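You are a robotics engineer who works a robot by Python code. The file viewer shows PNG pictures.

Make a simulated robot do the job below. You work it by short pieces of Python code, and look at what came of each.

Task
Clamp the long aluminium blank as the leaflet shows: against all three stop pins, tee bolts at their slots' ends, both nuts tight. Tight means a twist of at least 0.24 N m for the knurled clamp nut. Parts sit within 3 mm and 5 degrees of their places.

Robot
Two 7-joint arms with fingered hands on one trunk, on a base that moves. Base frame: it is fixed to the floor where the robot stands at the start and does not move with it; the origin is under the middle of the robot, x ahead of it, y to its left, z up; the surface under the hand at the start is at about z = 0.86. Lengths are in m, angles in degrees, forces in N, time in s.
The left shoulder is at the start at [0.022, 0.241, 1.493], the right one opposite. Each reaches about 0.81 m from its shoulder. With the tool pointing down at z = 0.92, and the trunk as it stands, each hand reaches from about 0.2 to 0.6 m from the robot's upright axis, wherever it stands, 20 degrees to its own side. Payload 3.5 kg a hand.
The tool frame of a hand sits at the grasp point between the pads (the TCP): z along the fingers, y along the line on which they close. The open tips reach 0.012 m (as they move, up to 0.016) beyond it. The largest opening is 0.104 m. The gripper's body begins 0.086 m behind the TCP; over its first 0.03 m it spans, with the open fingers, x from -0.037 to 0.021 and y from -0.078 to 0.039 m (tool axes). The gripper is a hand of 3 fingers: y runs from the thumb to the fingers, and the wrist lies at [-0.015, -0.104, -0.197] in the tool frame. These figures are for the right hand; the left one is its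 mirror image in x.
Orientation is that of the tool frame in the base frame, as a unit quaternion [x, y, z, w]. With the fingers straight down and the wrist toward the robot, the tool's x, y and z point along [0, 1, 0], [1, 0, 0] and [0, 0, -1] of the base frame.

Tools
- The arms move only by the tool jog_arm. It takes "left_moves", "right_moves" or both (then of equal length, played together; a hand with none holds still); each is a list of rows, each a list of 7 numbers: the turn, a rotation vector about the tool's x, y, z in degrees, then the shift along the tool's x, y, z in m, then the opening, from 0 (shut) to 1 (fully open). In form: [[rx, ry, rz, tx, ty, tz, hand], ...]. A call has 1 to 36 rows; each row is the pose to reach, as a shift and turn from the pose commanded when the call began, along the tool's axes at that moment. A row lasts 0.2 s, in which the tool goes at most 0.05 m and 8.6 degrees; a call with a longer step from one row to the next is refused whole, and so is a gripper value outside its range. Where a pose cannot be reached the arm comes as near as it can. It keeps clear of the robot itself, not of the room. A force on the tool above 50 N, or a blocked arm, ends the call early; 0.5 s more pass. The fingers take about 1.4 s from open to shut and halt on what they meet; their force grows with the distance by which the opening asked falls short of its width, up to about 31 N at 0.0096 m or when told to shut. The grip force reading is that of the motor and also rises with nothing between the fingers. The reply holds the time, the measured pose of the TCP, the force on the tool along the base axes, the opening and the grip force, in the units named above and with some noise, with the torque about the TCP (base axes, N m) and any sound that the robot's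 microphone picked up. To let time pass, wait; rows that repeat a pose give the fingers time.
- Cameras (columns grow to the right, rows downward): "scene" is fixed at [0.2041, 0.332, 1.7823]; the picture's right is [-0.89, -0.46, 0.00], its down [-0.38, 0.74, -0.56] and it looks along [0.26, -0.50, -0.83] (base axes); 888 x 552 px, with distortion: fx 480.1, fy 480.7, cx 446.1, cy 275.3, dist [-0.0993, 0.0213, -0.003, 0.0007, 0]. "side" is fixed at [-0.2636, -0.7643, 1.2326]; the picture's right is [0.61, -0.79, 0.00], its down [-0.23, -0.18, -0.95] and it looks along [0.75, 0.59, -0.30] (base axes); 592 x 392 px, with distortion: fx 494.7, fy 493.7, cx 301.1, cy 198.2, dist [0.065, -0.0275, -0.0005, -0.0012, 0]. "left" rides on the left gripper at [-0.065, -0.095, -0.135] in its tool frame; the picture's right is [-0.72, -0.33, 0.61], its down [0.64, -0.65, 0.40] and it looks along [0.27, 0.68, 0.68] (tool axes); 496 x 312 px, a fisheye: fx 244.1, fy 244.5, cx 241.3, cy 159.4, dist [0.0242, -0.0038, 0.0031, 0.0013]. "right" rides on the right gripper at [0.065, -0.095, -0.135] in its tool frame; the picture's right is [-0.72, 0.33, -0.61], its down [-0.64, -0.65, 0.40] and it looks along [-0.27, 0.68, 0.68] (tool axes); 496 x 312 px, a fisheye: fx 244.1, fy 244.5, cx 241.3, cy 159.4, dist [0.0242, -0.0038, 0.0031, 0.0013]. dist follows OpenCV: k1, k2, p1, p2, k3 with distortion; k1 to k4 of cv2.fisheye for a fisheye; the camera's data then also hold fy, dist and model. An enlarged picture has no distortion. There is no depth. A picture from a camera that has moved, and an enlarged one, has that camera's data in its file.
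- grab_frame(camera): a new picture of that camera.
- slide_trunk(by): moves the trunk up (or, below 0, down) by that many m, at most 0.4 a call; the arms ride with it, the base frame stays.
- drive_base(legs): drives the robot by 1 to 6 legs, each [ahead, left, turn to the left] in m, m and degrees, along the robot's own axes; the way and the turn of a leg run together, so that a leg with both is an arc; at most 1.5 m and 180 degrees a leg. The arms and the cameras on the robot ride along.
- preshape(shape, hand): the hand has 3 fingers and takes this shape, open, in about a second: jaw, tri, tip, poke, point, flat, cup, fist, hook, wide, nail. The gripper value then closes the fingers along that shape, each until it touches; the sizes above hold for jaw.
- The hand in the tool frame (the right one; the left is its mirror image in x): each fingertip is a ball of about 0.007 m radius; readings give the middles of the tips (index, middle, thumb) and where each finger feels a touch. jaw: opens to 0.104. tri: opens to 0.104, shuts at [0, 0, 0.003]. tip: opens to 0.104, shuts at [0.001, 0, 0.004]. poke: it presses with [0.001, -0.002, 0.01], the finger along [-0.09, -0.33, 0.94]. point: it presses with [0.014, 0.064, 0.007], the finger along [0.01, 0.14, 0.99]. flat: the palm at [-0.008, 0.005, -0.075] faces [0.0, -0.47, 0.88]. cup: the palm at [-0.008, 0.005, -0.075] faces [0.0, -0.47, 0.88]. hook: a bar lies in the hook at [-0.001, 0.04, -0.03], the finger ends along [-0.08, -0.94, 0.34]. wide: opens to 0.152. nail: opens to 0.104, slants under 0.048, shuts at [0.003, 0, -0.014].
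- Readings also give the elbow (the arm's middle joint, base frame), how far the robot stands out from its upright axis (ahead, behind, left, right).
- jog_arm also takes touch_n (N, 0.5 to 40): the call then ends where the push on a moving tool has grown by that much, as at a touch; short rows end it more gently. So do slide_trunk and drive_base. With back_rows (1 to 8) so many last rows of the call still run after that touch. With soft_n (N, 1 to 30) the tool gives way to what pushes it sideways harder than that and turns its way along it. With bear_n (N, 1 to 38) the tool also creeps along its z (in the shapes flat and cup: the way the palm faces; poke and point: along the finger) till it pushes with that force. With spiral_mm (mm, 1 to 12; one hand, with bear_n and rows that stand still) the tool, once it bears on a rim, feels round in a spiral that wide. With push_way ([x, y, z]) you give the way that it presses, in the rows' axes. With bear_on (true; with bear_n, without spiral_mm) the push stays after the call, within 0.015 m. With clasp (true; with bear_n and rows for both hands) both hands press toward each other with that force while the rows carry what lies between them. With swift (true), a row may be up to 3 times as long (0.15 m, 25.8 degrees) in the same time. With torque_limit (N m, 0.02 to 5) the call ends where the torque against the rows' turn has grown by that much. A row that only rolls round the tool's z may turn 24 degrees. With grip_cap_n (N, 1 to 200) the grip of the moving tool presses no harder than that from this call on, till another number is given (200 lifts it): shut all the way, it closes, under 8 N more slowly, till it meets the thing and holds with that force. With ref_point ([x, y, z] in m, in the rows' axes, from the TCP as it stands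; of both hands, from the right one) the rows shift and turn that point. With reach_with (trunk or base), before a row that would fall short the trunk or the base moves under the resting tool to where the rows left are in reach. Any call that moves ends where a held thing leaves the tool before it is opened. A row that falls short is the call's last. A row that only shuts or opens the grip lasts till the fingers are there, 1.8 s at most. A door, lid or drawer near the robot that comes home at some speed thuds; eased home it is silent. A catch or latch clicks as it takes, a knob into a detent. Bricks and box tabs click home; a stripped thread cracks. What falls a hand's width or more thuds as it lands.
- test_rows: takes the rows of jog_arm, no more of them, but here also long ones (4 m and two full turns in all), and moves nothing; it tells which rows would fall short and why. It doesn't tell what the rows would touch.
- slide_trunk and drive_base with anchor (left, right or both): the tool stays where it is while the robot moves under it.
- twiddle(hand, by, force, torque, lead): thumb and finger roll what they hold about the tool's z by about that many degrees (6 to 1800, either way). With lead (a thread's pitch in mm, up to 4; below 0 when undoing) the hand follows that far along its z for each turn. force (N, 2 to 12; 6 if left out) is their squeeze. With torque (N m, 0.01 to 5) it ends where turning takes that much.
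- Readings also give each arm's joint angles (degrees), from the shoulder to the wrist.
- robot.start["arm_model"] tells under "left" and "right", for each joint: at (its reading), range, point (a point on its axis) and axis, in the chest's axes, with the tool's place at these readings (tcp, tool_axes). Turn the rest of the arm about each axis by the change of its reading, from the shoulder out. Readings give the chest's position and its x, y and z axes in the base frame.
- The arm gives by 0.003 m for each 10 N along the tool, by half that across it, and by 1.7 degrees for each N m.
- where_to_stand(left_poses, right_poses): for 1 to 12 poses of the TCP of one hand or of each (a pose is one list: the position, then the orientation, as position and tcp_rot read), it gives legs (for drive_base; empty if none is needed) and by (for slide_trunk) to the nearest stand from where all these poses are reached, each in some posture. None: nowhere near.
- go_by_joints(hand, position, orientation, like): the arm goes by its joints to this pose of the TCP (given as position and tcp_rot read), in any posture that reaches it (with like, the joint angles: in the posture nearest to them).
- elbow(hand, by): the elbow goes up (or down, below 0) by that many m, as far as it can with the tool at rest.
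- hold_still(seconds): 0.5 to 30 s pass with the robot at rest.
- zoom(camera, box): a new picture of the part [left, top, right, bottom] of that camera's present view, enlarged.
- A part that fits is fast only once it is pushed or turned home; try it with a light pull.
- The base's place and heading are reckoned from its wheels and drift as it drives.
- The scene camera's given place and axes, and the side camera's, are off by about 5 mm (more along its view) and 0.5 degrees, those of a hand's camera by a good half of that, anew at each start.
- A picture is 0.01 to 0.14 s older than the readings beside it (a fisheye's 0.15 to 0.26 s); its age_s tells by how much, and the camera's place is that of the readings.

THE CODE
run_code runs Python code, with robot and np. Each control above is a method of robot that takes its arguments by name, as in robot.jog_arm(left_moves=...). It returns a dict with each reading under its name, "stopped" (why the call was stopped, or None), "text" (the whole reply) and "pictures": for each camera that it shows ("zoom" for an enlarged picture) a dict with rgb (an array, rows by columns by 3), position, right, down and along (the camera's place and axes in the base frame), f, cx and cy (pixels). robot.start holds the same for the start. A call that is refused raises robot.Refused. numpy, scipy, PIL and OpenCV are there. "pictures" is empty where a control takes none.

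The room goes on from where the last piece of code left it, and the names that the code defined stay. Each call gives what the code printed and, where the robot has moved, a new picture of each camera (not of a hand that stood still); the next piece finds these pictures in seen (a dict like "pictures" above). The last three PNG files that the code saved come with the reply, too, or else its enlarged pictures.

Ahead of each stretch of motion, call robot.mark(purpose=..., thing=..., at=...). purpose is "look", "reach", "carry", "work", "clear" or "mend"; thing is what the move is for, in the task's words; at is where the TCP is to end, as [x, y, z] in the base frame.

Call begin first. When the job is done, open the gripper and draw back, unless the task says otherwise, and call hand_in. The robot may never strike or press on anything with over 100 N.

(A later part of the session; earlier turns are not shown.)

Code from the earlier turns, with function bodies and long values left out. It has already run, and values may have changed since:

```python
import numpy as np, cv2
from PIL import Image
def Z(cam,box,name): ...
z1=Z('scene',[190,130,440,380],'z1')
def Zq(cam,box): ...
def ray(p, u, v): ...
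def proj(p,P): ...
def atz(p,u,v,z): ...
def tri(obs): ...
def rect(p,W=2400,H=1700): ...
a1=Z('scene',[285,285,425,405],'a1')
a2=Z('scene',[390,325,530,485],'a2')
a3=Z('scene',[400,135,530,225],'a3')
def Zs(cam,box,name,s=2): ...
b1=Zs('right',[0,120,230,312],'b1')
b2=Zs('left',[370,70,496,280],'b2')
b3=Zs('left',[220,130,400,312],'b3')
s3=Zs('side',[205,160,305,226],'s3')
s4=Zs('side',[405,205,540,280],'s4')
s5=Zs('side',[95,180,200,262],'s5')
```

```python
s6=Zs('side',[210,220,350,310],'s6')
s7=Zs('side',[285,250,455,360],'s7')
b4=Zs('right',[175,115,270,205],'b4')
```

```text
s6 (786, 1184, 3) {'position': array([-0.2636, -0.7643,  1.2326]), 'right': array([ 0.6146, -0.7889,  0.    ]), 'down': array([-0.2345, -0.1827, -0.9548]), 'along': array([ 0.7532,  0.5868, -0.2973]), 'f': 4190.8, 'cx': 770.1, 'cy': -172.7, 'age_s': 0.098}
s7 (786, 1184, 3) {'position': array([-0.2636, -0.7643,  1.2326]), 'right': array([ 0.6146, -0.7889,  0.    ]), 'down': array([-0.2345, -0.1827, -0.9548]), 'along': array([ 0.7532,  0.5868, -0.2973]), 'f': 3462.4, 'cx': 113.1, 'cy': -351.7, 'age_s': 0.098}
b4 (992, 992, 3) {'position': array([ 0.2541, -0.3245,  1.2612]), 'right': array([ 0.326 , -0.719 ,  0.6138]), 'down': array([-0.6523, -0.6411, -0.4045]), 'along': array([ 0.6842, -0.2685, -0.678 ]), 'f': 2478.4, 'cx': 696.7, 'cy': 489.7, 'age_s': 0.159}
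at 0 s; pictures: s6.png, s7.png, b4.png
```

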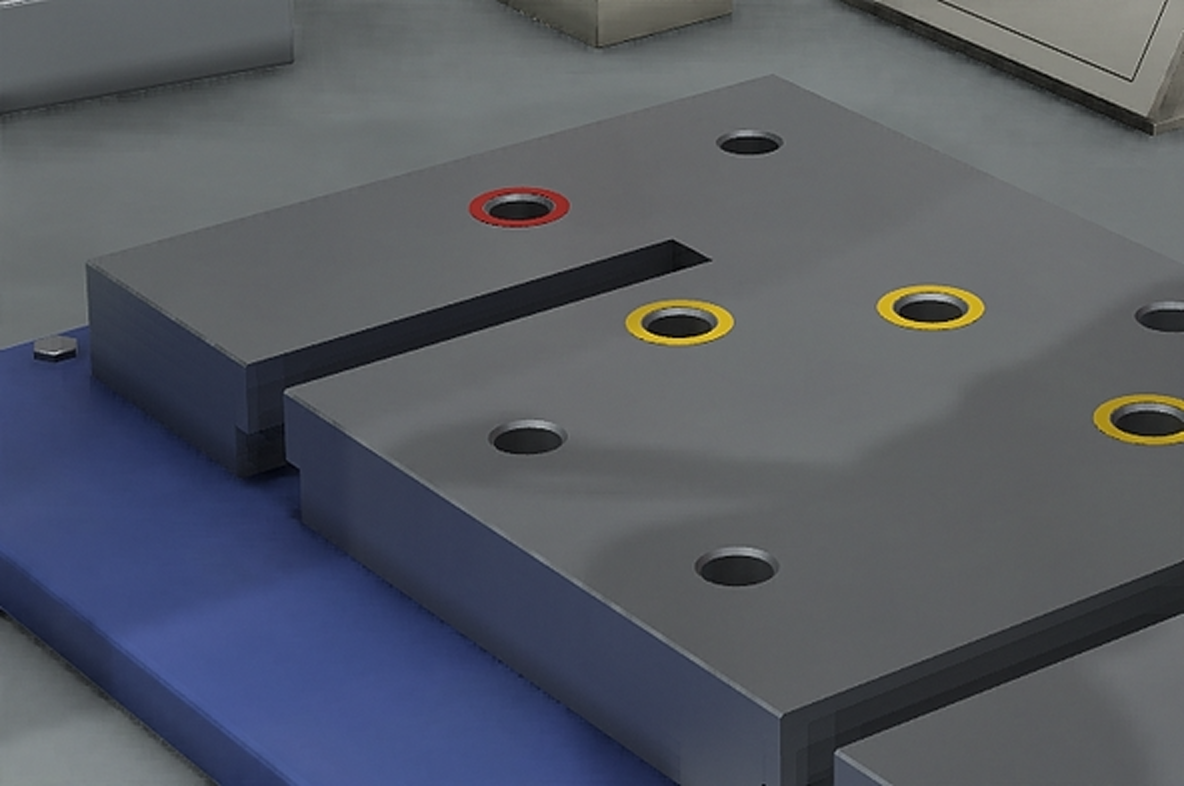

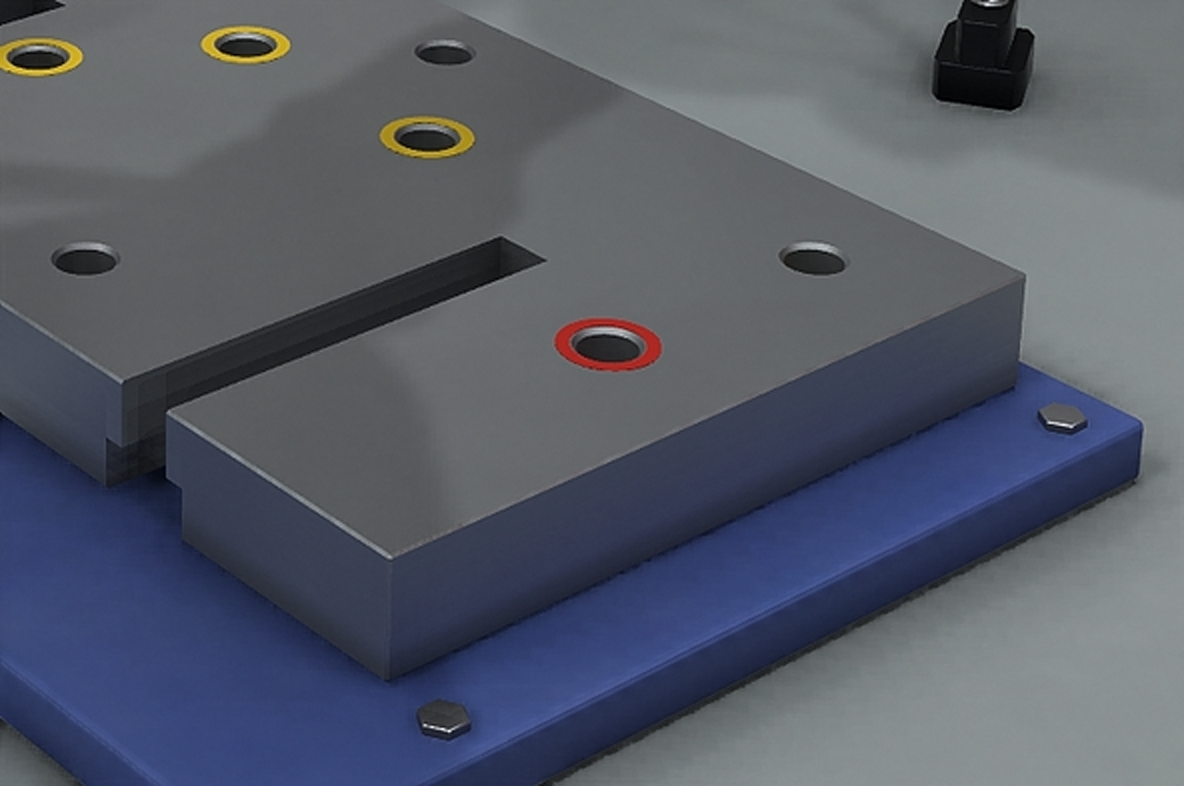

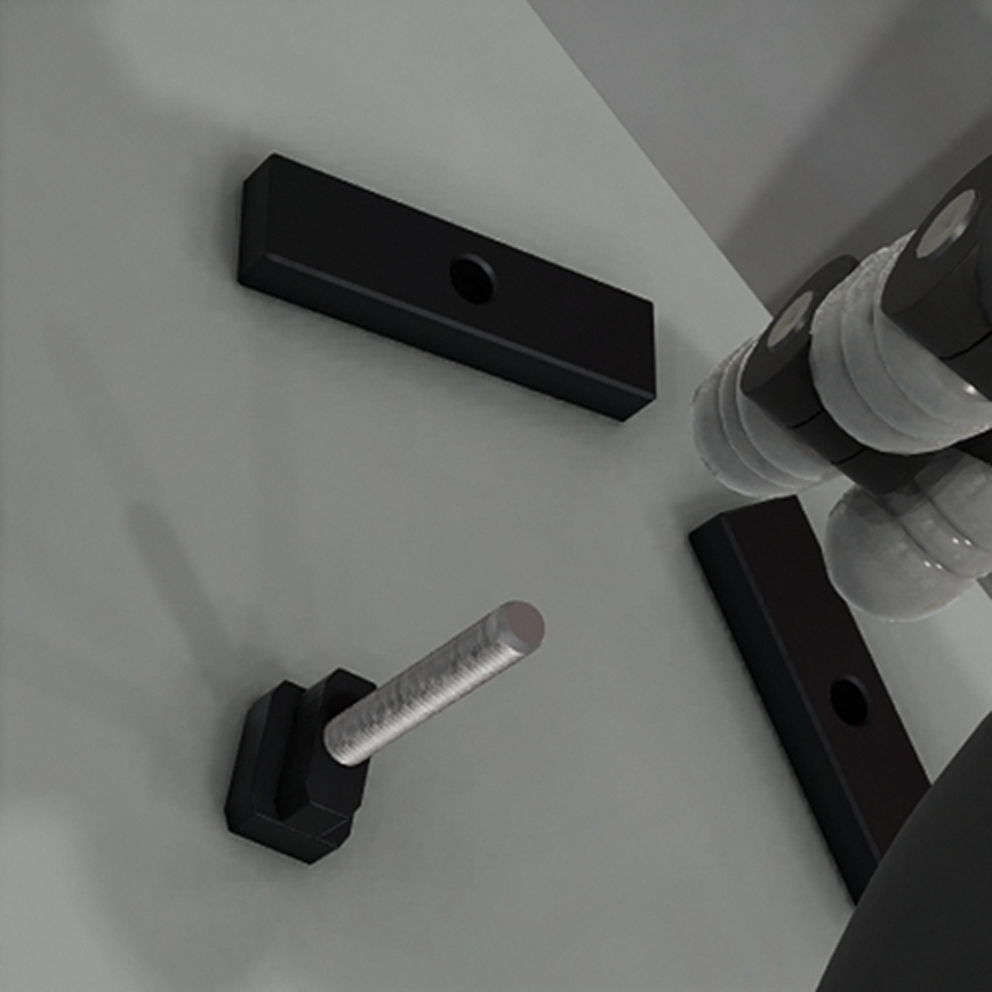

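```python
from scipy.optimize import least_squares
from scipy.spatial.transform import Rotation as Rot
np.set_printoptions(precision=4,suppress=True,linewidth=150)
OBS=[]
def add(cam,p,d):
    for k,(u,v) in d.items(): OBS.append((cam,{a:b for a,b in p.items() if a!='rgb'},k,u,v))
add('scene',a1,dict(pin1=(226,414),pin2=(334,318),pin3=(438,227),red1=(536,139),red2=(629,58),rkRF=(710,77),rkRB=(646,26)))
add('scene',a2,dict(bBR=(320,19),bBL=(247,71),bFL=(344,193),bFR=(418,134),nutA=(581,137),nutB=(439,353),boltL=(373,459)))
add('scene',a3,dict(st1=(184,341),st2=(366,168),boltR=(486,286)))
add('side',s3,dict(pin1=(264,183),pin2=(404,241),pin3=(555,301),red1=(719,374),red2=(895,447),rkRF=(893,666),rkRB=(1085,618),bBR=(463,636),bBL=(352,547)))
add('side',s4,dict(boltR=(215,162),st1=(321,283),st2=(879,450)))
add('side',s5,dict(boltL=(268,67),nutB=(507,403),nutA=(896,596),bFL=(1001,315),bFR=(1075,391)))
add('side',s6,dict(RL=(519,207),Y1=(679,322),Y2=(931,307),HBL=(749,141),HFL=(528,436),HFR=(737,566),cFL=(86,263),cBL=(773,74),sLeL=(672,239),sLeR=(712,260)))
add('side',s7,dict(Y3=(427,137),HBM=(445,52),RR=(608,344)))
add('right',b1,dict(RL=(497,135),Y1=(552,220),Y2=(636,206),Y3=(692,269),RR=(734,401),HBL=(588,95),HBM=(702,208),HFL=(484,312),HFR=(557,391),nutA=(28,38)))
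add('right',b4,dict(boltR=(524,625),st1=(473,278),st2=(849,699)))
add('left',b2,dict(RL=(340,454),Y1=(559,399),Y2=(544,292),Y3=(770,203),HBL=(255,354),HBM=(572,197),HFL=(796,489),cFL=(397,666),cBL=(159,342),sLeL=(406,393),sLeR=(445,380)))
add('left',b3,dict(red2=(373,97),red1=(263,155),pin3=(162,208),pin2=(73,256),nutA=(776,720),nutB=(353,871),boltL=(93,984),bBL=(318,323),bBR=(437,294),bFR=(482,540),bFL=(343,555)))
names=sorted({o[2] for o in OBS})
P0={}
for n in names:
    X,res=tri([(o[1],o[3],o[4]) for o in OBS if o[2]==n]); P0[n]=X
    print(n,X,res)
```

```text
HBL [ 0.4027 -0.2386  0.8967] [0.0007 0.0016 0.001 ]
HBM [ 0.3804 -0.3613  0.8966] [0.0009 0.0014 0.0007]
HFL [ 0.2628 -0.2971  0.8963] [0.0006 0.0011 0.0009]
HFR [ 0.2456 -0.3595  0.8969] [0.0007 0.0007]
RL [ 0.3449 -0.2231  0.8963] [0.0005 0.0011 0.0007]
RR [ 0.2809 -0.4638  0.8967] [0.0006 0.0006]
Y1 [ 0.3196 -0.2868  0.8965] [0.0005 0.0012 0.0009]
Y2 [ 0.355  -0.3214  0.8965] [0.0009 0.0015 0.0009]
Y3 [ 0.3388 -0.3834  0.8966] [0.0007 0.0011 0.0005]
bBL [ 0.4784 -0.0011  0.8882] [0.0059 0.0032 0.0029]
bBR [ 0.4557 -0.0524  0.8878] [0.0066 0.0035 0.0033]
bFL [0.3886 0.0399 0.888 ] [0.0055 0.0033 0.0027]
bFR [ 0.3658 -0.0121  0.8883] [0.0068 0.004  0.0033]
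boltL [0.298  0.1734 0.9428] [0.0045 0.0044 0.0015]
boltR [ 0.5298 -0.436   0.9423] [0.0081 0.0029 0.0055]
cBL [ 0.4395 -0.2169  0.8963] [0.0004 0.0004]
cFL [ 0.2717 -0.171   0.8948] [0.0001 0.0001]
nutA [ 0.2782 -0.0589  0.8809] [0.0074 0.0033 0.0033 0.0031]
nutB [0.2981 0.0953 0.881 ] [0.0056 0.0041 0.0026]
pin1 [0.603  0.1479 0.9098] [0.0047 0.0047]
pin2 [0.5868 0.0906 0.9093] [0.0062 0.0035 0.0027]
pin3 [0.5713 0.0326 0.9098] [0.0059 0.0035 0.0024]
red1 [ 0.5564 -0.026   0.9088] [0.0065 0.0041 0.0024]
red2 [ 0.5412 -0.0837  0.9086] [0.0062 0.004  0.0022]
rkRB [ 0.556  -0.1187  0.8787] [0.0052 0.0052]
rkRF [ 0.5132 -0.1079  0.8786] [0.0053 0.0053]
sLeL [ 0.352  -0.2592  0.8963] [0. 0.]
sLeR [ 0.3484 -0.2722  0.8961] [0.0004 0.0004]
st1 [ 0.6575 -0.4104  0.8722] [0.0089 0.003  0.006 ]
st2 [ 0.637  -0.5407  0.8719] [0.0091 0.0031 0.0062]
at 0 s; pictures: none, as the robot has not moved
```

```python
cams=['scene','side','left','right']
def corr(p,c):
    # c: 6-vector in camera axes: translation, rotvec
    q=dict(p)
    R=np.array([p['right'],p['down'],p['along']]).T
    U,_,Vt=np.linalg.svd(R);R=U@Vt
    q['position']=np.array(p['position'])+R@c[:3]
    R2=R@Rot.from_rotvec(c[3:]).as_matrix()
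    q['right'],q['down'],q['along']=R2.T
    return q
SIG={'scene':np.r_[.004,.004,.008,[np.radians(.4)]*3],'side':np.r_[.004,.004,.008,[np.radians(.4)]*3],'left':np.r_[[.002]*3,[np.radians(.25)]*3],'right':np.r_[[.002]*3,[np.radians(.25)]*3]}
groups=[['HBL','HBM','HFL','HFR','RL','RR','Y1','Y2','Y3','cBL','cFL','sLeL','sLeR'],['bBL','bBR','bFL','bFR'],['boltL','boltR'],['nutA','nutB'],['pin1','pin2','pin3'],['red1','red2'],['st1','st2']]
def BA(extra=None,verbose=True):
    global CC,PT
    names=sorted({o[2] for o in OBS})
    idx={n:i for i,n in enumerate(names)}
    x0=np.r_[np.zeros(24),np.concatenate([P0[n] for n in names])]
    def f(x):
        C={c:x[6*i:6*i+6] for i,c in enumerate(cams)}
        P=x[24:].reshape(-1,3)
        r=[]
        for cam,p,n,u,v in OBS:
            q=corr(p,C[cam]);X=P[idx[n]]
            R=np.array([q['right'],q['down'],q['along']]);c=R@(X-q['position'])
            e=np.array([c[0]/c[2]*q['f']+q['cx']-u,c[1]/c[2]*q['f']+q['cy']-v])
            s=np.hypot(1.0,0.0002*q['f']/c[2])
            r+=list(e/s)
        for c in cams: r+=list(C[c]/SIG[c])
        for g in groups:
            z=np.array([P[idx[n]][2] for n in g]); r+=list((z-z.mean())/0.0002)
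        if extra: r+=extra(C,{n:P[idx[n]] for n in names})
        return np.array(r)
    s=least_squares(f,x0,x_scale=0.001,loss='soft_l1',f_scale=2)
    CC={c:s.x[6*i:6*i+6] for i,c in enumerate(cams)}
    PT={n:s.x[24+3*i:27+3*i] for n,i in idx.items()}
    if verbose:
        for c in cams: print(c,CC[c][:3],np.degrees(CC[c][3:]))
        r=s.fun[:2*len(OBS)].reshape(-1,2)
        print('rms',np.sqrt((r**2).mean()),[(OBS[i][0],OBS[i][2],r[i].round(1)) for i in np.where(np.abs(r).max(1)>1.8)[0]])
        cov=np.linalg.inv(s.jac.T@s.jac);sd=np.sqrt(np.diag(cov))[24:].reshape(-1,3)
        for n in names: print(n,PT[n],sd[idx[n]])
BA()
```

```text
scene [-0.0018  0.0014 -0.0014] [-0.5211  0.3111  0.046 ]
side [-0.0008  0.0001  0.0003] [-0.0506  0.0025  0.1238]
left [ 0.0019  0.0001 -0.0007] [-0.1886 -0.1913 -0.0563]
right [ 0.0003 -0.0015 -0.    ] [-0.0832  0.0501  0.0593]
rms 0.5334713859967413 [('side', 'cFL', array([ 0.3, -2.2])), ('left', 'red2', array([0.2, 2.2])), ('left', 'boltL', array([-0.3,  2.1]))]
HBL [ 0.4031 -0.238   0.8956] [0.0019 0.0016 0.0026]
HBM [ 0.3809 -0.3609  0.8956] [0.0019 0.0019 0.0026]
HFL [ 0.2629 -0.2965  0.8956] [0.0016 0.0016 0.0026]
HFR [ 0.2462 -0.3586  0.8956] [0.0016 0.0018 0.0026]
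RL [ 0.3448 -0.2227  0.8956] [0.0017 0.0016 0.0026]
RR [ 0.2812 -0.4631  0.8956] [0.0017 0.0022 0.0026]
Y1 [ 0.3197 -0.2862  0.8956] [0.0017 0.0016 0.0026]
Y2 [ 0.3554 -0.321   0.8956] [0.0018 0.0017 0.0026]
Y3 [ 0.3391 -0.3829  0.8956] [0.0018 0.0019 0.0026]
bBL [0.4764 0.0018 0.8848] [0.0024 0.0022 0.0027]
bBR [ 0.4533 -0.0498  0.8847] [0.0022 0.002  0.0027]
bFL [0.3864 0.043  0.8848] [0.002  0.0023 0.0027]
bFR [ 0.3632 -0.0091  0.8848] [0.0019 0.002  0.0027]
boltL [0.2959 0.1777 0.9398] [0.0019 0.0029 0.0024]
boltR [ 0.5264 -0.4341  0.9398] [0.0026 0.0022 0.0024]
cBL [ 0.4388 -0.2167  0.8956] [0.0021 0.0017 0.0026]
cFL [ 0.2705 -0.1712  0.8954] [0.0016 0.0016 0.0026]
nutA [ 0.2766 -0.0559  0.8775] [0.0017 0.0018 0.0027]
nutB [0.2956 0.099  0.8776] [0.0019 0.0025 0.0027]
pin1 [0.6002 0.1517 0.9065] [0.0031 0.0029 0.0027]
pin2 [0.5847 0.0937 0.9064] [0.0029 0.0026 0.0027]
pin3 [0.5692 0.0355 0.9065] [0.0028 0.0024 0.0027]
red1 [ 0.5539 -0.0232  0.9055] [0.0027 0.0021 0.0027]
red2 [ 0.5383 -0.0811  0.9055] [0.0026 0.0019 0.0027]
rkRB [ 0.552  -0.1153  0.8748] [0.0027 0.0019 0.0028]
rkRF [ 0.5093 -0.1043  0.8749] [0.0025 0.0019 0.0028]
sLeL [ 0.3511 -0.2589  0.8956] [0.0018 0.0016 0.0026]
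sLeR [ 0.3476 -0.2719  0.8955] [0.0018 0.0016 0.0026]
st1 [ 0.654  -0.4084  0.8693] [0.0033 0.0023 0.0029]
st2 [ 0.6327 -0.5384  0.8693] [0.0033 0.0028 0.0029]
at 0 s; pictures: none, as the robot has not moved
```

```python
def C(cam,p): return corr(p,CC[cam])
zt=PT['RL'][2]
S3,S4,S5,S6,S7=[C('side',p) for p in (s3,s4,s5,s6,s7)]
A1,A2,A3=[C('scene',p) for p in (a1,a2,a3)]
vv=PT['RL']-PT['RR'];vv[2]=0;vv/=np.linalg.norm(vv);uu=np.array([vv[1],-vv[0],0]);O=(PT['RL']+PT['RR'])/2
print('yaw',np.degrees(np.arctan2(uu[1],uu[0])),O)
def pl(X): d=X-O; return np.array([d@uu,d@vv,d[2]])*1000
for n in groups[0]: print(n,pl(PT[n]).round(1))
for n,(p,u,v) in dict(sLfl=(S6,246,364),sLfr=(S6,285,391),sRfl=(S6,780,716),sRfr=(S6,836,752),sReL=(S7,501,236),sReR=(S7,547,260),cFR=(S7,390,558),cBR=(S7,1026,274),HBR=(S7,815,258),sRfl2=(S7,122,380),sRfr2=(S7,167,411)).items():
    print(n,pl(atz(p,u,v,zt)).round(1))
def onplane(p,u,v,X0,n):
    d=ray(p,u,v);o=p['position'];return o+d*((X0-o)@n)/(d@n)
fr=atz(S7,390,558,zt)
for n,(p,u,v) in dict(FRbot=(S7,387,680),lipR=(S7,166,478),lipRin=(S7,183,489),botR=(S7,183,541),lipL=(S7,122,447),lipLin=(S7,106,437),botL=(S7,106,485)).items():
    print(n,pl(onplane(p,u,v,fr,uu)).round(1))
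def vert(p,X,u,v):
    # point on the vertical plane through X facing the camera
    n=X-p['position'];n[2]=0;n/=np.linalg.norm(n);return onplane(p,u,v,X,n)
def wid(p,X,a,b): return np.linalg.norm(vert(p,X,*a)-vert(p,X,*b))*1000
print('pin d',wid(S3,PT['pin3'],(528,380),(588,378)),'rack hole',wid(S3,PT['pin3'],(523,450),(598,449)),vert(S3,PT['pin3'],560,450))
print('red d',wid(S3,PT['red2'],(822,520),(971,518)),'bottom',vert(S3,PT['red2'],897,594))
print('hole d',wid(S7,PT['RR'],(571,344),(646,344)),wid(S7,PT['RR'],(577,349),(640,349)),'ring',wid(S7,PT['RR'],(555,344),(661,344)))
print('bolt d',wid(S4,PT['boltR'],(180,300),(233,303)),'thread start',vert(S4,PT['boltR'],194,446))
print('nut d',wid(S5,PT['nutA'],(800,615),(993,603)),'hole',wid(S5,PT['nutA'],(867,598),(925,595)),'collar',wid(S5,PT['nutA'],(834,700),(971,692)),vert(S5,PT['nutA'],900,657),vert(S5,PT['nutA'],903,700))
print('blank',[np.linalg.norm(PT[a]-PT[b]) for a,b in (('bBL','bBR'),('bFL','bFR'),('bBL','bFL'),('bBR','bFR'))],vert(S5,PT['bFR'],1083,515))
print('rack bottom',vert(S3,PT['rkRF'],895,765))
for n,cs_ in dict(st1=[(156,256),(219,256),(213,437),(147,436)],st2=[(249,190),(452,115),(480,151),(277,229)]).items():
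    Q=np.array([atz(A3,u,v,PT[n][2]-0.0005) for u,v in cs_]);print(n,Q.mean(0),[ (round(np.linalg.norm(Q[i]-Q[i-1])*1000,1),round(np.degrees(np.arctan2(*(Q[i]-Q[i-1])[1::-1])),1)) for i in range(4)])
print('strap hole',wid(S4,PT['st2'],(845,449),(913,452)))
c1=Zs('scene',[455,175,490,215],'c1',1);c2=Zs('scene',[422,450,457,485],'c2',1)
for n,c in (('c1',c1),('c2',c2)):
    Image.fromarray((255*(c['rgb']/255.)**0.5).astype(np.uint8)).save(n+'.png')
```

```text
yaw -14.815241667197109 [ 0.313  -0.3429  0.8956]
HBL [ 60.2 124.4   0.1]
HBM [70.2 -0.   0. ]
HFL [-60.3  32.1   0. ]
HFR [-60.6 -32.2   0. ]
RL [  0.  124.3   0. ]
RR [   0.  -124.3   -0. ]
Y1 [-8.1 56.5  0. ]
Y2 [35.4 32.1  0. ]
Y3 [ 35.4 -32.1   0. ]
cBL [ 89.3 154.2  -0. ]
cFL [-85.  155.2  -0.2]
sLeL [15.3 91.   0. ]
sLeR [15.3 77.4 -0. ]
sLfl [-85.3  91.3   0. ]
sLfr [-85.6  76.3   0. ]
sRfl [-86.  -77.7   0. ]
sRfr [-85.9 -92.1   0. ]
sReL [ 15.2 -77.4   0. ]
sReR [ 15.3 -91.2   0. ]
cFR [ -86. -156.    0.]
cBR [  89.4 -155.9    0. ]
HBR [  60.2 -124.6    0. ]
sRfl2 [-85.3 -77.    0. ]
sRfr2 [-85.7 -91.6   0. ]
FRbot [ -86. -156.  -25.]
lipR [-86.  -91.8 -14.3]
lipRin [-86.  -97.1 -14.2]
botR [-86.  -97.1 -25.5]
lipL [-86.  -77.9 -14.1]
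lipLin [-86.  -72.7 -14.2]
botL [-86.  -72.6 -25. ]
pin d 12.189613691693353 rack hole 15.28726444737105 [0.5693 0.0355 0.875 ]
red d 28.045106908552597 bottom [ 0.5382 -0.0809  0.8762]
hole d 14.750523222511914 12.396403375842436 ring 20.848521392088678
bolt d 10.287373418713315 thread start [ 0.5265 -0.4343  0.879 ]
nut d 36.77042630671176 hole 11.03720311462982 collar 26.25562212256041 [ 0.2764 -0.0557  0.8646] [ 0.2763 -0.0557  0.8554]
blank [np.float64(0.05655673673193867), np.float64(0.057108065829348), np.float64(0.09897736330953015), np.float64(0.09885739346027675)] [ 0.3632 -0.0091  0.8563]
rack bottom [ 0.5093 -0.1044  0.8556]
st1 [ 0.6535 -0.4075  0.8688] [(np.float64(104.4), np.float64(-62.9)), (np.float64(27.6), np.float64(-152.5)), (np.float64(105.0), np.float64(117.1)), (np.float64(27.6), np.float64(26.4))]
st2 [ 0.6323 -0.5374  0.8688] [(np.float64(27.4), np.float64(-35.0)), (np.float64(103.7), np.float64(-124.7)), (np.float64(26.3), np.float64(144.7)), (np.float64(103.5), np.float64(55.9))]
strap hole 13.05949573236093
c1 (549, 888, 3) {'position': array([0.2041, 0.332 , 1.7823]), 'right': array([-0.8869, -0.462 ,  0.    ]), 'down': array([-0.383 ,  0.7352, -0.5594]), 'along': array([ 0.2584, -0.4961, -0.8289]), 'f': 6556.1, 'cx': 82.2, 'cy': 1372.1, 'age_s': 0.104}
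c2 (549, 888, 3) {'position': array([0.2041, 0.332 , 1.7823]), 'right': array([-0.8869, -0.462 ,  0.    ]), 'down': array([-0.383 ,  0.7352, -0.5594]), 'along': array([ 0.2584, -0.4961, -0.8289]), 'f': 6739.1, 'cx': 539.1, 'cy': -2475.6, 'age_s': 0.104}
at 0 s; pictures: c1.png, c2.png
```

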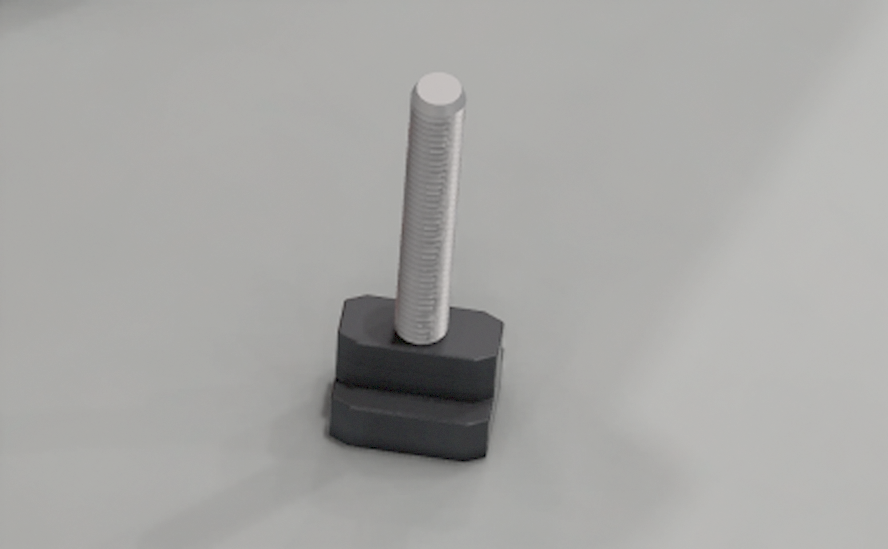

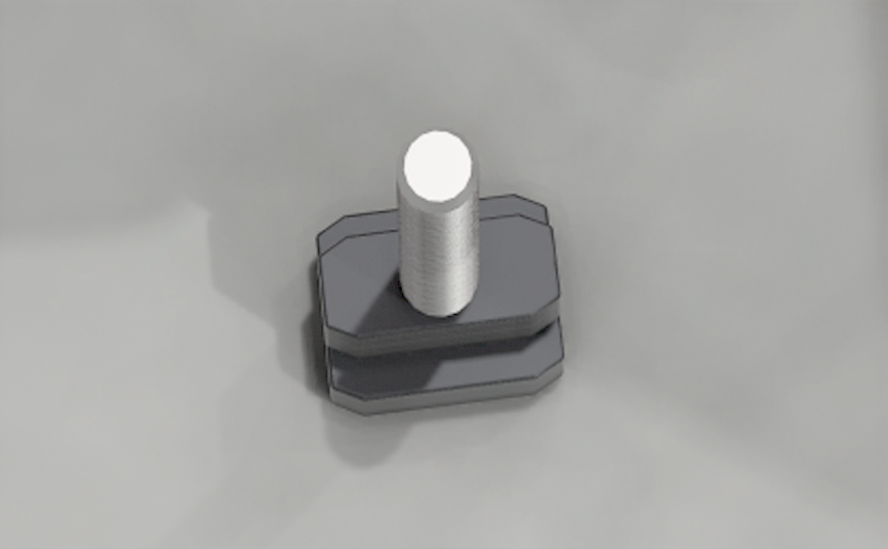

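```python
import pprint
pprint.pprint(robot.start['arm_model'],width=170)
Z1=C('scene',z1);SC=C('scene',robot.start['pictures']['scene']);SD=C('side',robot.start['pictures']['side'])
zT=0.856
for n,uv in dict(a=(398,534),b=(700,272)).items(): print('leaf bottom',atz(Z1,*uv,zT),pl(atz(Z1,*uv,zT)))
print('leaf top R',tri([(Z1,583,23),(SD,403,99)]),'L',tri([(Z1,188,288),(SD,285,87)]))
for uv in [(188,335),(482,116),(672,225),(520,437),(415,550),(380,550)]:
    X=atz(SC,*uv,zT);print('table',X,pl(X).round(0))
for n in ['pin1','pin2','pin3','red1','red2','nutA','nutB','boltL','boltR','st1','st2','bBL','bBR','bFL','bFR']: print(n,pl(PT[n]).round(1))
Cc1,Cc2=C('scene',c1),C('scene',c2)
for nm,p,z,pts in (('boltR top',Cc1,0.879,[(345,299),(367,295),(484,311),(504,323),(499,352),(477,360),(356,346),(338,335)]),('boltR low',Cc1,0.8655,[(333,405),(349,414),(471,425),(490,419)]),('boltL top',Cc2,0.879,[(321,256),(346,237),(521,214),(552,226),(559,297),(532,315),(358,336),(327,324)]),('boltL low',Cc2,0.8655,[(317,236),(343,217),(515,194),(546,207),(563,357),(537,377),(362,400),(331,389)])):
    Q=np.array([atz(p,*uv,z) for uv in pts]);print(nm,Q.mean(0),[ (round(float(np.linalg.norm(Q[i]-Q[i-1])*1000),1),round(float(np.degrees(np.arctan2(*(Q[i]-Q[i-1])[1::-1]))),1)) for i in range(len(Q))])
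```

```text
{'left': {'at': [17.14, -5.56, -55.41, 112.75, -20.33, -104.42, 47.85],
          'axis': [[0.0, -1.0, 0.0],
                   [0.9556, 0.0, 0.2947],
                   [-0.2933, 0.0969, 0.9511],
                   [-0.8029, -0.5651, -0.19],
                   [-0.3652, 0.7181, -0.5924],
                   [-0.5891, -0.671, -0.4502],
                   [-0.6071, 0.0, 0.7946]],
          'point': [[0.02, 0.1735, 0.0],
                    [0.02, 0.2405, 0.0],
                    [0.0465, 0.2317, -0.0861],
                    [0.1234, 0.1877, -0.2799],
                    [0.1694, 0.1121, -0.2496],
                    [0.2386, -0.0239, -0.1374],
                    [0.272, -0.0239, -0.1811]],
          'range': [[-66.0, 170.0], [-23.0, 147.0], [-147.0, 147.0], [2.0, 144.0], [-164.0, 164.0], [-115.0, 115.0], [-172.0, 172.0]],
          'slides': [False, False, False, False, False, False, False],
          'tcp': [0.3443, -0.0389, -0.334],
          'tool_axes': [[0.0, 1.0, 0.0001], [1.0, 0.0, 0.0067], [0.0067, 0.0001, -1.0]]},
 'right': {'at': [-13.52, 86.82, -21.81, 123.98, 27.8, -39.45, 64.73],
           'axis': [[0.0, -1.0, 0.0],
                    [-0.9723, 0.0, 0.2337],
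                    [-0.013, -0.9985, -0.0539],
                    [0.5778, -0.0515, 0.8145],
                    [0.684, 0.5751, -0.4489],
                    [0.7188, -0.4263, 0.5491],
                    [0.6072, 0.0004, -0.7946]],
           'point': [[0.02, -0.1735, 0.0],
                     [0.02, -0.2405, 0.0],
                     [0.0188, -0.3309, -0.0049],
                     [0.0395, -0.5411, -0.0329],
                     [0.1133, -0.5133, -0.0834],
                     [0.2427, -0.4044, -0.1684],
                     [0.2761, -0.4044, -0.2121]],
           'range': [[-66.0, 170.0], [-23.0, 147.0], [-147.0, 147.0], [2.0, 144.0], [-164.0, 164.0], [-115.0, 115.0], [-172.0, 172.0]],
           'slides': [False, False, False, False, False, False, False],
           'tcp': [0.3485, -0.3893, -0.3649],
           'tool_axes': [[-0.0007, 1.0, -0.0001], [1.0, 0.0007, 0.0067], [0.0067, -0.0001, -1.0]]}}
leaf bottom [0.6526 0.1548 0.856 ] [201.0148 567.9677 -39.5821]
leaf bottom [ 0.5435 -0.2504  0.856 ] [199.1357 148.3832 -39.5821]
leaf top R (array([ 0.686 , -0.2908,  1.122 ]), array([0.0001, 0.0001])) L (array([0.7988, 0.118 , 1.1197]), array([0.001, 0.001]))
table [0.9133 0.1901 0.856 ] [444. 669. -40.]
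table [ 0.6495 -0.7697  0.856 ] [ 434. -327.  -40.]
table [ 0.0416 -0.6131  0.856 ] [-193. -331.  -40.]
table [0.1864 0.0532 0.856 ] [-224.  351.  -40.]
table [0.2698 0.3177 0.856 ] [-211.  628.  -40.]
table [0.3232 0.346  0.856 ] [-166.  669.  -40.]
pin1 [151.2 551.6  10.9]
pin2 [151.  491.5  10.8]
pin3 [150.9 431.3  11. ]
red1 [151.1 370.7  10. ]
red2 [150.9 310.7   9.9]
nutA [-108.6  268.2  -18.1]
nutB [-129.9  422.8  -18. ]
boltL [-149.7  498.9   44.2]
boltR [229.6 -33.6  44.2]
st1 [346.4  23.9 -26.3]
st2 [ 359.1 -107.3  -26.3]
bBL [ 69.8 375.  -10.7]
bBR [ 60.6 319.2 -10.9]
bFL [-27.7 391.8 -10.8]
bFR [-36.9 335.5 -10.8]
boltR top [ 0.5264 -0.433   0.879 ] [(9.1, -72.2), (4.2, -138.8), (21.9, -163.0), (4.7, 167.8), (7.3, 108.0), (4.6, 53.0), (22.5, 18.7), (4.2, -12.4)]
boltR low [ 0.5234 -0.4237  0.8655] [(29.3, 20.7), (3.7, 170.2), (22.7, -159.3), (3.9, -130.1)]
boltL top [0.2954 0.1785 0.879 ] [(8.2, -56.4), (3.9, -116.6), (22.4, -145.5), (4.2, -172.8), (8.5, 123.2), (4.0, 59.5), (22.1, 33.8), (4.2, 7.5)]
boltL low [0.2956 0.1784 0.8655] [(18.6, -56.1), (4.0, -117.6), (22.4, -145.4), (4.3, -174.4), (18.3, 124.1), (4.1, 63.1), (22.4, 34.4), (4.2, 9.1)]
at 0 s; pictures: none, as the robot has not moved
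```

```python
def Rz(psi,tilt=0,tilty=0):
    a=np.radians(psi);y=np.array([np.cos(a),np.sin(a),0]);z=np.array([0,0,-1.]);x=np.cross(y,z)
    return Rot.from_matrix(np.c_[x,y,z])*Rot.from_euler('xy',[tilt,tilty],degrees=True)
def W(u,v,z): return O+uu*u/1000+vv*v/1000+np.array([0,0,z-O[2]])
def pose(X,psi,z=None):
    X=np.array(X,float).copy()
    if z is not None: X[2]=z
    return [float(a) for a in np.r_[X,Rz(psi).as_quat()]]
def wts(**k):
    r=robot.where_to_stand(**k); return r['text']
print(wts(right_poses=[pose(PT['st2'],-34.4,0.868),pose(PT['st1'],27.1,0.868)]))
print(wts(right_poses=[pose(PT['st2'],-34.4,0.868)]))
print(wts(right_poses=[pose(PT['st1'],27.1,0.868)]))
print(wts(right_poses=[pose(PT['boltR'],19.5,0.92)]))
print(wts(left_poses=[pose(PT['pin1'],-15,0.90)]))
print(wts(right_poses=[pose(PT['pin1'],30,0.90)]))
print(wts(left_poses=[pose(PT['RR'],-60,0.92)]))
LP=[pose(PT['pin1'],-15,0.90),pose(PT['RR'],-50,0.92),pose(PT['Y3'],-40,0.92),pose(PT['boltL'],34,0.92),pose(W(-110,84,0.935),-15),pose(W(0,0,0.915),-15),pose(W(16,355,0.875),65)]
RP=[pose(PT['st2'],-34.4,0.868),pose(PT['st1'],27.1,0.868),pose(PT['boltR'],19.5,0.92),pose(W(-110,-84,0.935),-15),pose(W(0,84,0.935),-15)]
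print(wts(left_poses=LP));print(wts(right_poses=RP));print(wts(left_poses=LP,right_poses=RP))
```

```text
legs: [[0.075, 0.0, 0.0], [0.0, 0.0, 15.0]]
by: -0.3
legs: []
by: -0.5
legs: [[0.075, 0.0, 0.0], [0.0, 0.0, 15.0]]
by: -0.3
legs: []
by: -0.3
legs: []
by: -0.3
legs: [[0.075, 0.075, 0.0]]
by: -0.3
legs: [[0.0, -0.225, 0.0]]
by: -0.2
legs: [[0.0, 0.0, -90.0]]
by: -0.1
legs: [[0.0, -0.15, 0.0], [0.0, 0.0, 30.0]]
by: -0.1
legs: None
by: None
at 0 s; pictures: scene, side
```

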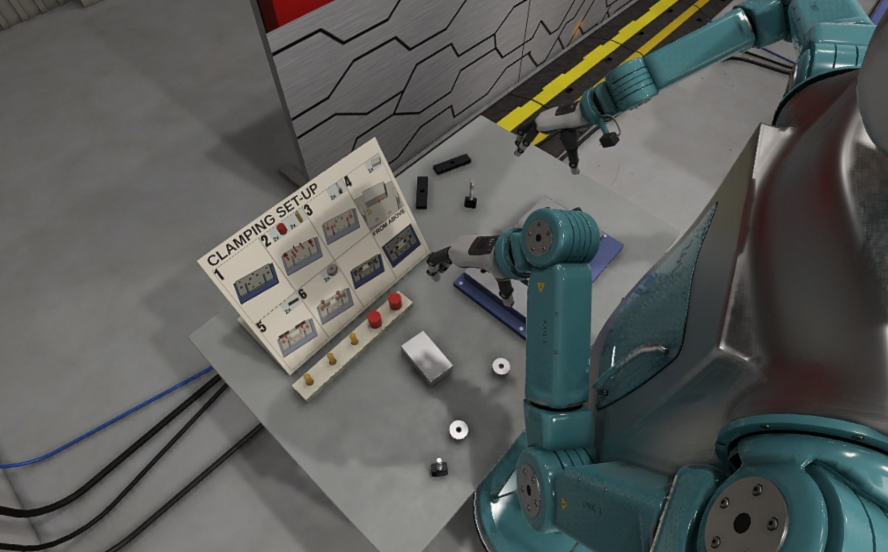

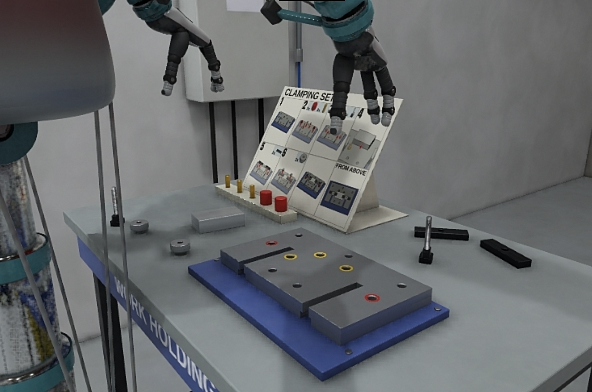

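```python
e1=Zs('side',[0,60,300,392],'e1',2)
e2=Zs('scene',[400,300,760,552],'e2',1.3)
```

```text
e1 (786, 1184, 3) {'position': array([-0.2636, -0.7643,  1.2326]), 'right': array([ 0.6146, -0.7889,  0.    ]), 'down': array([-0.2345, -0.1827, -0.9548]), 'along': array([ 0.7532,  0.5868, -0.2973]), 'f': 1176.0, 'cx': 704.9, 'cy': 327.7, 'age_s': 0.098}
e2 (714, 1154, 3) {'position': array([0.2041, 0.332 , 1.7823]), 'right': array([-0.8869, -0.462 ,  0.    ]), 'down': array([-0.383 ,  0.7352, -0.5594]), 'along': array([ 0.2584, -0.4961, -0.8289]), 'f': 1246.57, 'cx': 199.83, 'cy': -64.2, 'age_s': 0.104}
at 0 s; pictures: e1.png, e2.png
```

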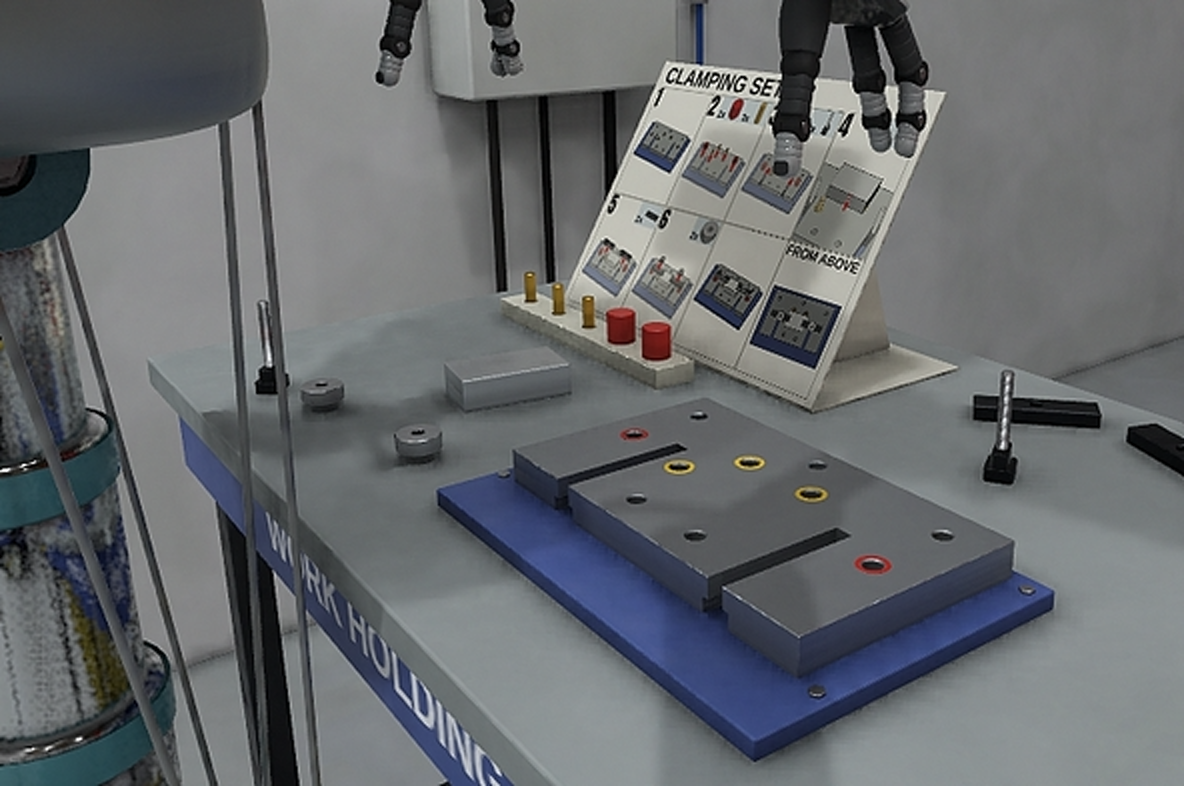

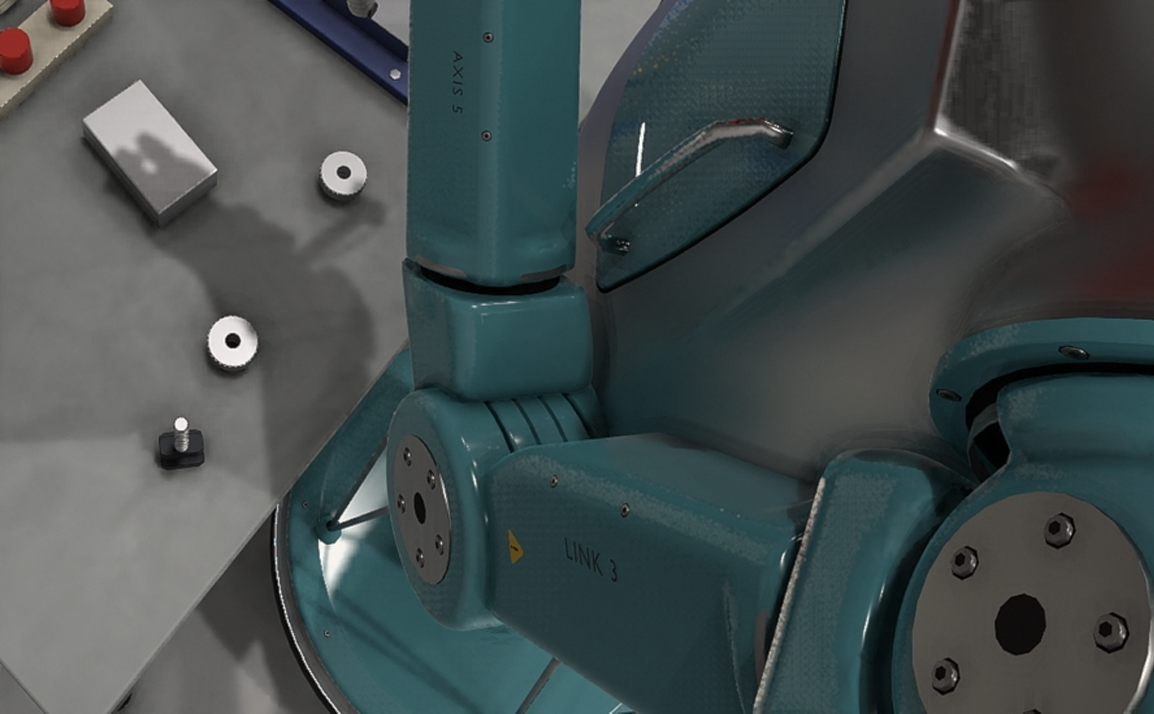

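```python
E1,E2=C('side',e1),C('scene',e2)
for p,uv in ((E1,(150,360)),(E1,(555,786)),(E2,(395,352)),(E2,(110,714))): print(pl(atz(p,*uv,zT)).round(0))
print('robot',pl(np.array([-0.004,-0.0016,0])))
ST=dict(robot.start)
def cur(h): return np.array(ST[h+'_position'],float),Rot.from_quat(ST[h+'_tcp_rot'])
def rowof(p0,R0,p,R,g): return [float(a) for a in np.r_[np.degrees((R0.inv()*R).as_rotvec()),R0.inv().apply(p-p0),g]]
def vtest(h,stand,seq):
    u,v,hd,by=stand;B=W(u,v,0);B[2]=by
    x,y,h0=ST['robot x, y, heading'];Rr=Rot.from_euler('z',h0-hd,degrees=True)
    p0,R0=cur(h);rows=[]
    for X,psi in seq:
        rows.append(rowof(p0,R0,Rr.apply(np.array(X)-B)+np.array([x,y,0]),Rr*Rz(psi),0.5))
    return robot.test_rows(**{h+'_moves':rows})['text']
def at(X,z): X=np.array(X,float).copy();X[2]=z;return X
A=(-400,50,-15,-0.13)
seq=[(at(PT['red2'],.97),-15),(at(PT['red2'],.89),-15),(at(PT['red2'],.97),-15),(at(PT['RR'],.98),-55),(at(PT['RR'],.91),-55),(at(PT['RR'],.98),-55),(at(PT['pin1'],.97),5),(at(PT['pin1'],.89),5),(at(PT['pin1'],.97),5),(at(PT['Y3'],.98),-45),(at(PT['Y3'],.90),-45)]
print(vtest('left',A,seq))
seq=[(at(PT['boltL'],1.0),34),(at(PT['boltL'],.92),34),(at(PT['boltL'],1.0),34),(W(-115,84,1.0),-15),(W(-115,84,.935),-15),(W(0,84,.935),-15),(W(0,84,1.0),-15),(W(16,355,.97),65),(W(16,355,.875),65),(W(16,355,.97),65),(W(0,0,1.0),-15),(W(0,0,.915),-15)]
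print(vtest('left',A,seq))
seq=[(at(PT['boltR'],1.0),19.5),(at(PT['boltR'],.92),19.5),(at(PT['boltR'],1.0),19.5),(W(-115,-84,1.0),-15),(W(-115,-84,.935),-15),(W(0,-84,.935),-15)]
print(vtest('right',A,seq))
B_=(-400,50,25,-0.17)
seq=[(at(PT['st1'],.95),27),(at(PT['st1'],.865),27),(at(PT['st1'],.98),27),(W(0,84,1.0),-15),(W(0,84,.93),-15),(W(0,84,1.0),-15),(at(PT['st2'],.95),-34),(at(PT['st2'],.865),-34),(W(0,-84,1.0),-15),(W(0,-84,.93),-15),(at(PT['nutB'],1.0),50),(at(PT['nutB'],.87),50)]
print(vtest('right',B_,seq))
```

```text
[-220.  655.  -40.]
[-222. -136.  -40.]
[-219.  344.  -40.]
[-222.  645.  -40.]
robot [-393.7551  248.8881 -895.5821]
every row is in reach
left fingertips at the last pose, as now bent (base frame): [[0.479, -0.115, 1.027], [0.488, -0.101, 1.026], [0.381, -0.051, 1.028]]
left hand would fall short: row 1, 4, 5 (row 1: joint 4 at its end (1 is at the shoulder); short by 0.225 m and 22.0 degrees; another posture of the arm reaches the last pose; with reach_with the robot looks for a place from which the rows are in reach)
left fingertips at the last pose, as now bent (base frame): [[0.454, -0.055, 1.042], [0.455, -0.038, 1.041], [0.337, -0.049, 1.043]]
right hand would fall short: row 2, 4, 5, 6 (row 2: the arm is stretched; short by 0.008 m and 0.0 degrees; another posture of the arm reaches the last pose; with reach_with the robot looks for a place from which the rows are in reach)
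right fingertips at the last pose, as now bent (base frame): [[0.454, -0.129, 1.062], [0.455, -0.146, 1.061], [0.337, -0.135, 1.063]]
right hand would fall short: row 9, 10, 11, 12 (row 9: joint 4 at its end (1 is at the shoulder); short by 0.067 m and 3.0 degrees; the last pose is in reach with the trunk moved by -0.1 m; with reach_with the robot looks for a place from which the rows are in reach)
right fingertips at the last pose, as now bent (base frame): [[0.491, 0.141, 1.037], [0.499, 0.126, 1.036], [0.388, 0.086, 1.038]]
at 0 s; pictures: scene, side
```

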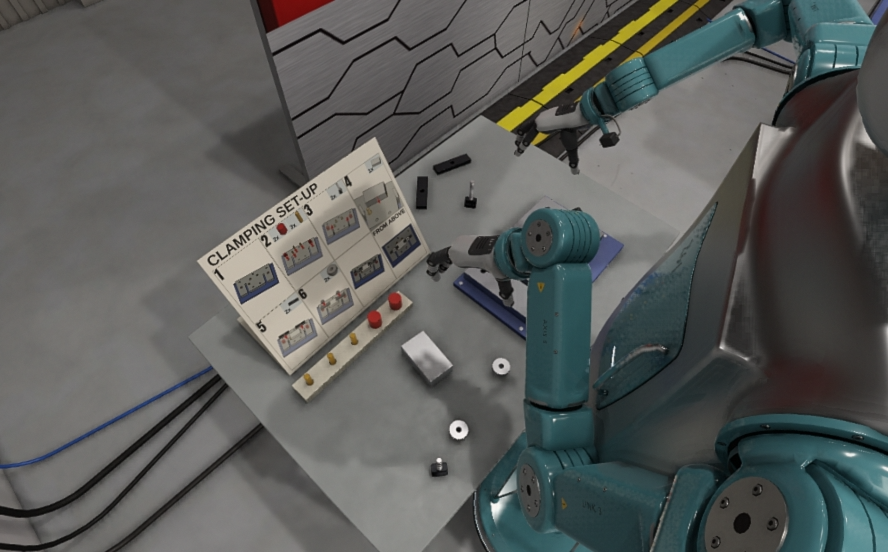

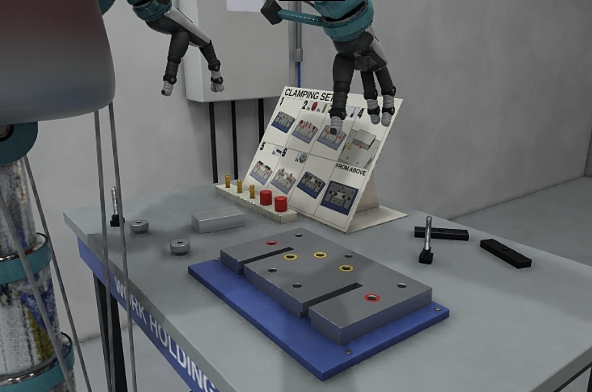

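```python
AM=robot.start['arm_model']
def fk(h,q):
    m=AM[h];T=np.eye(4);pts=[]
    for i in range(7):
        a=np.array(m['axis'][i]);a=a/np.linalg.norm(a);p=np.array(m['point'][i])
        pts.append(T[:3,:3]@p+T[:3,3])
        R=Rot.from_rotvec(a*np.radians(q[i]-m['at'][i])).as_matrix()
        M=np.eye(4);M[:3,:3]=R;M[:3,3]=p-R@p;T=T@M
    return T[:3,:3]@np.array(m['tcp'])+T[:3,3],Rot.from_matrix(T[:3,:3]@np.array(m['tool_axes']).T),np.array(pts)
def ik(h,p,R,q0,w=0.002):
    rg=np.array(AM[h]['range']);mid=rg.mean(1);half=(rg[:,1]-rg[:,0])/2
    def f(q):
        P,Q,_=fk(h,q);return np.r_[(P-p)*1000,np.degrees((R.inv()*Q).as_rotvec())*2,w*(q-q0),0.3*((q-mid)/half)**3]
    s=least_squares(f,np.clip(q0,rg[:,0]+.1,rg[:,1]-.1),bounds=(rg[:,0],rg[:,1]))
    return s.x,np.linalg.norm(s.fun[:6])
def iktest(h,stand,seq,q=None):
    u,v,hd,by=stand;B=W(u,v,0);B[2]=1.4932+by;Rr=Rot.from_euler('z',-hd,degrees=True)
    q=np.array(ST[h+'_joint angles'],float) if q is None else q
    for X,psi in seq:
        p=Rr.apply(np.array(X)-B);q,e=ik(h,p,Rr*Rz(psi),q)
        print(p.round(2),psi-hd,q.round(0),round(e,1),'elb',fk(h,q)[2][3].round(2))
print('L');iktest('left',A,[(at(PT['red2'],.89),-15),(at(PT['RR'],.91),-55),(at(PT['pin1'],.89),5),(at(PT['Y3'],.90),-45),(at(PT['boltL'],.93),34),(at(PT['boltL'],.93),-10),(W(-115,84,.935),-15),(W(-115,84,.935),-59),(W(0,84,.935),-15),(W(16,355,.875),65),(W(0,0,.915),-15),(W(16,355,.875),-114)])
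print('R');iktest('right',A,[(at(PT['boltR'],.93),19.5),(W(-115,-84,.935),-15),(W(0,-84,.935),-15)])
print('RB');iktest('right',B_,[(at(PT['boltR'],.93),19.5),(W(-115,-84,.935),-15),(W(0,-84,.935),-15),(at(PT['st1'],.865),27),(W(0,84,.93),-15),(at(PT['st2'],.865),-34),(W(0,-84,.93),-15),(at(PT['nutB'],.87),50)])
```

```text
L
[ 0.55  0.26 -0.47] 0 [ 30.  25. -34.  70.  21. -51.  25.] 0.0 elb [ 0.18  0.35 -0.23]
[ 0.4  -0.17 -0.45] -40 [ 41. -11. -75.  64.  16. -55.  36.] 0.0 elb [ 0.22  0.16 -0.22]
[ 0.55  0.5  -0.47] 20 [ 42.  41. -48.  42.  48. -34.  22.] 0.0 elb [ 0.2   0.42 -0.17]
[ 0.44 -0.08 -0.46] -30 [ 40.   3. -73.  74.  14. -57.  43.] 0.0 elb [ 0.22  0.23 -0.23]
[ 0.25  0.45 -0.43] 49 [ 15.  86. -72. 127.   6. -68. 126.] 0.0 elb [ 0.04  0.54 -0.04]
[ 0.25  0.45 -0.43] 5 [ 11.  96. -75. 120. -22. -29. 115.] 0.0 elb [0.03 0.54 0.  ]
[ 0.28  0.03 -0.43] 0 [ 12.  18. -67. 120. -16. -94.  67.] 0.0 elb [ 0.09  0.31 -0.29]
[ 0.28  0.03 -0.43] -44 [ 24.  34. -71. 123.  13. -65.  35.] 0.0 elb [ 0.14  0.39 -0.24]
[ 0.4   0.04 -0.43] 0 [ 26.  15. -62. 103.  -2. -85.  63.] 0.0 elb [ 0.16  0.3  -0.26]
[ 0.42  0.31 -0.49] 80 [ 12.   8. -17.  85. -26. -97.  92.] 0.0 elb [ 0.11  0.28 -0.29]
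[ 0.4  -0.05 -0.45] 0 [ 26.  -0. -63.  86. -10. -82.  64.] 0.0 elb [ 0.17  0.21 -0.26]
[ 0.42  0.31 -0.49] -99 [  32.   34.  -32.   54.   81.  -83. -104.] 0.0 elb [ 0.18  0.4  -0.21]
R
[ 0.63 -0.08 -0.43] 34.5 [ 61.  -5. -40.  11.  55. -36. -34.] 3.5 elb [ 0.29 -0.19 -0.12]
[ 0.29 -0.13 -0.43] 0 [ 55. -23. -90.   2.  56. -97.  36.] 154.4 elb [ 0.24 -0.1  -0.15]
[ 0.4  -0.13 -0.43] 0 [ 63. -19. -84.   2.  57. -82.  29.] 112.5 elb [ 0.27 -0.12 -0.12]
RB
[ 0.43 -0.47 -0.39] -5.5 [ 10.  71. -30.  96.  48. -40.  33.] 0.0 elb [ 0.06 -0.52 -0.11]
[ 0.13 -0.29 -0.39] -40 [-66.   2. -12. 144. -57. -54.  70.] 28.1 elb [-0.24 -0.24 -0.15]
[ 0.22 -0.36 -0.39] -40 [-38.  12.  12. 144.  -7. -80.  41.] 4.8 elb [-0.14 -0.31 -0.25]
[ 0.56 -0.5  -0.46] 2 [ 44.  26.  16.  29.  33. -49. -45.] 0.0 elb [ 0.22 -0.38 -0.18]
[ 0.33 -0.23 -0.39] -40 [-12.  -0. -14. 129. -32. -93.  45.] 0.0 elb [-0.01 -0.23 -0.3 ]
[ 0.48 -0.61 -0.46] -59 [ 30.  30.  10.  48.  -3. -55.  41.] 0.0 elb [ 0.17 -0.39 -0.21]
[ 0.22 -0.36 -0.39] -40 [-39.  12.  12. 144.  -7. -78.  42.] 0.7 elb [-0.14 -0.31 -0.25]
[ 0.45  0.11 -0.45] 25 [ 33.  -9. -58.  66.   3. -61.  37.] 0.0 elb [ 0.19 -0.17 -0.24]
at 0 s; pictures: none, as the robot has not moved
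```

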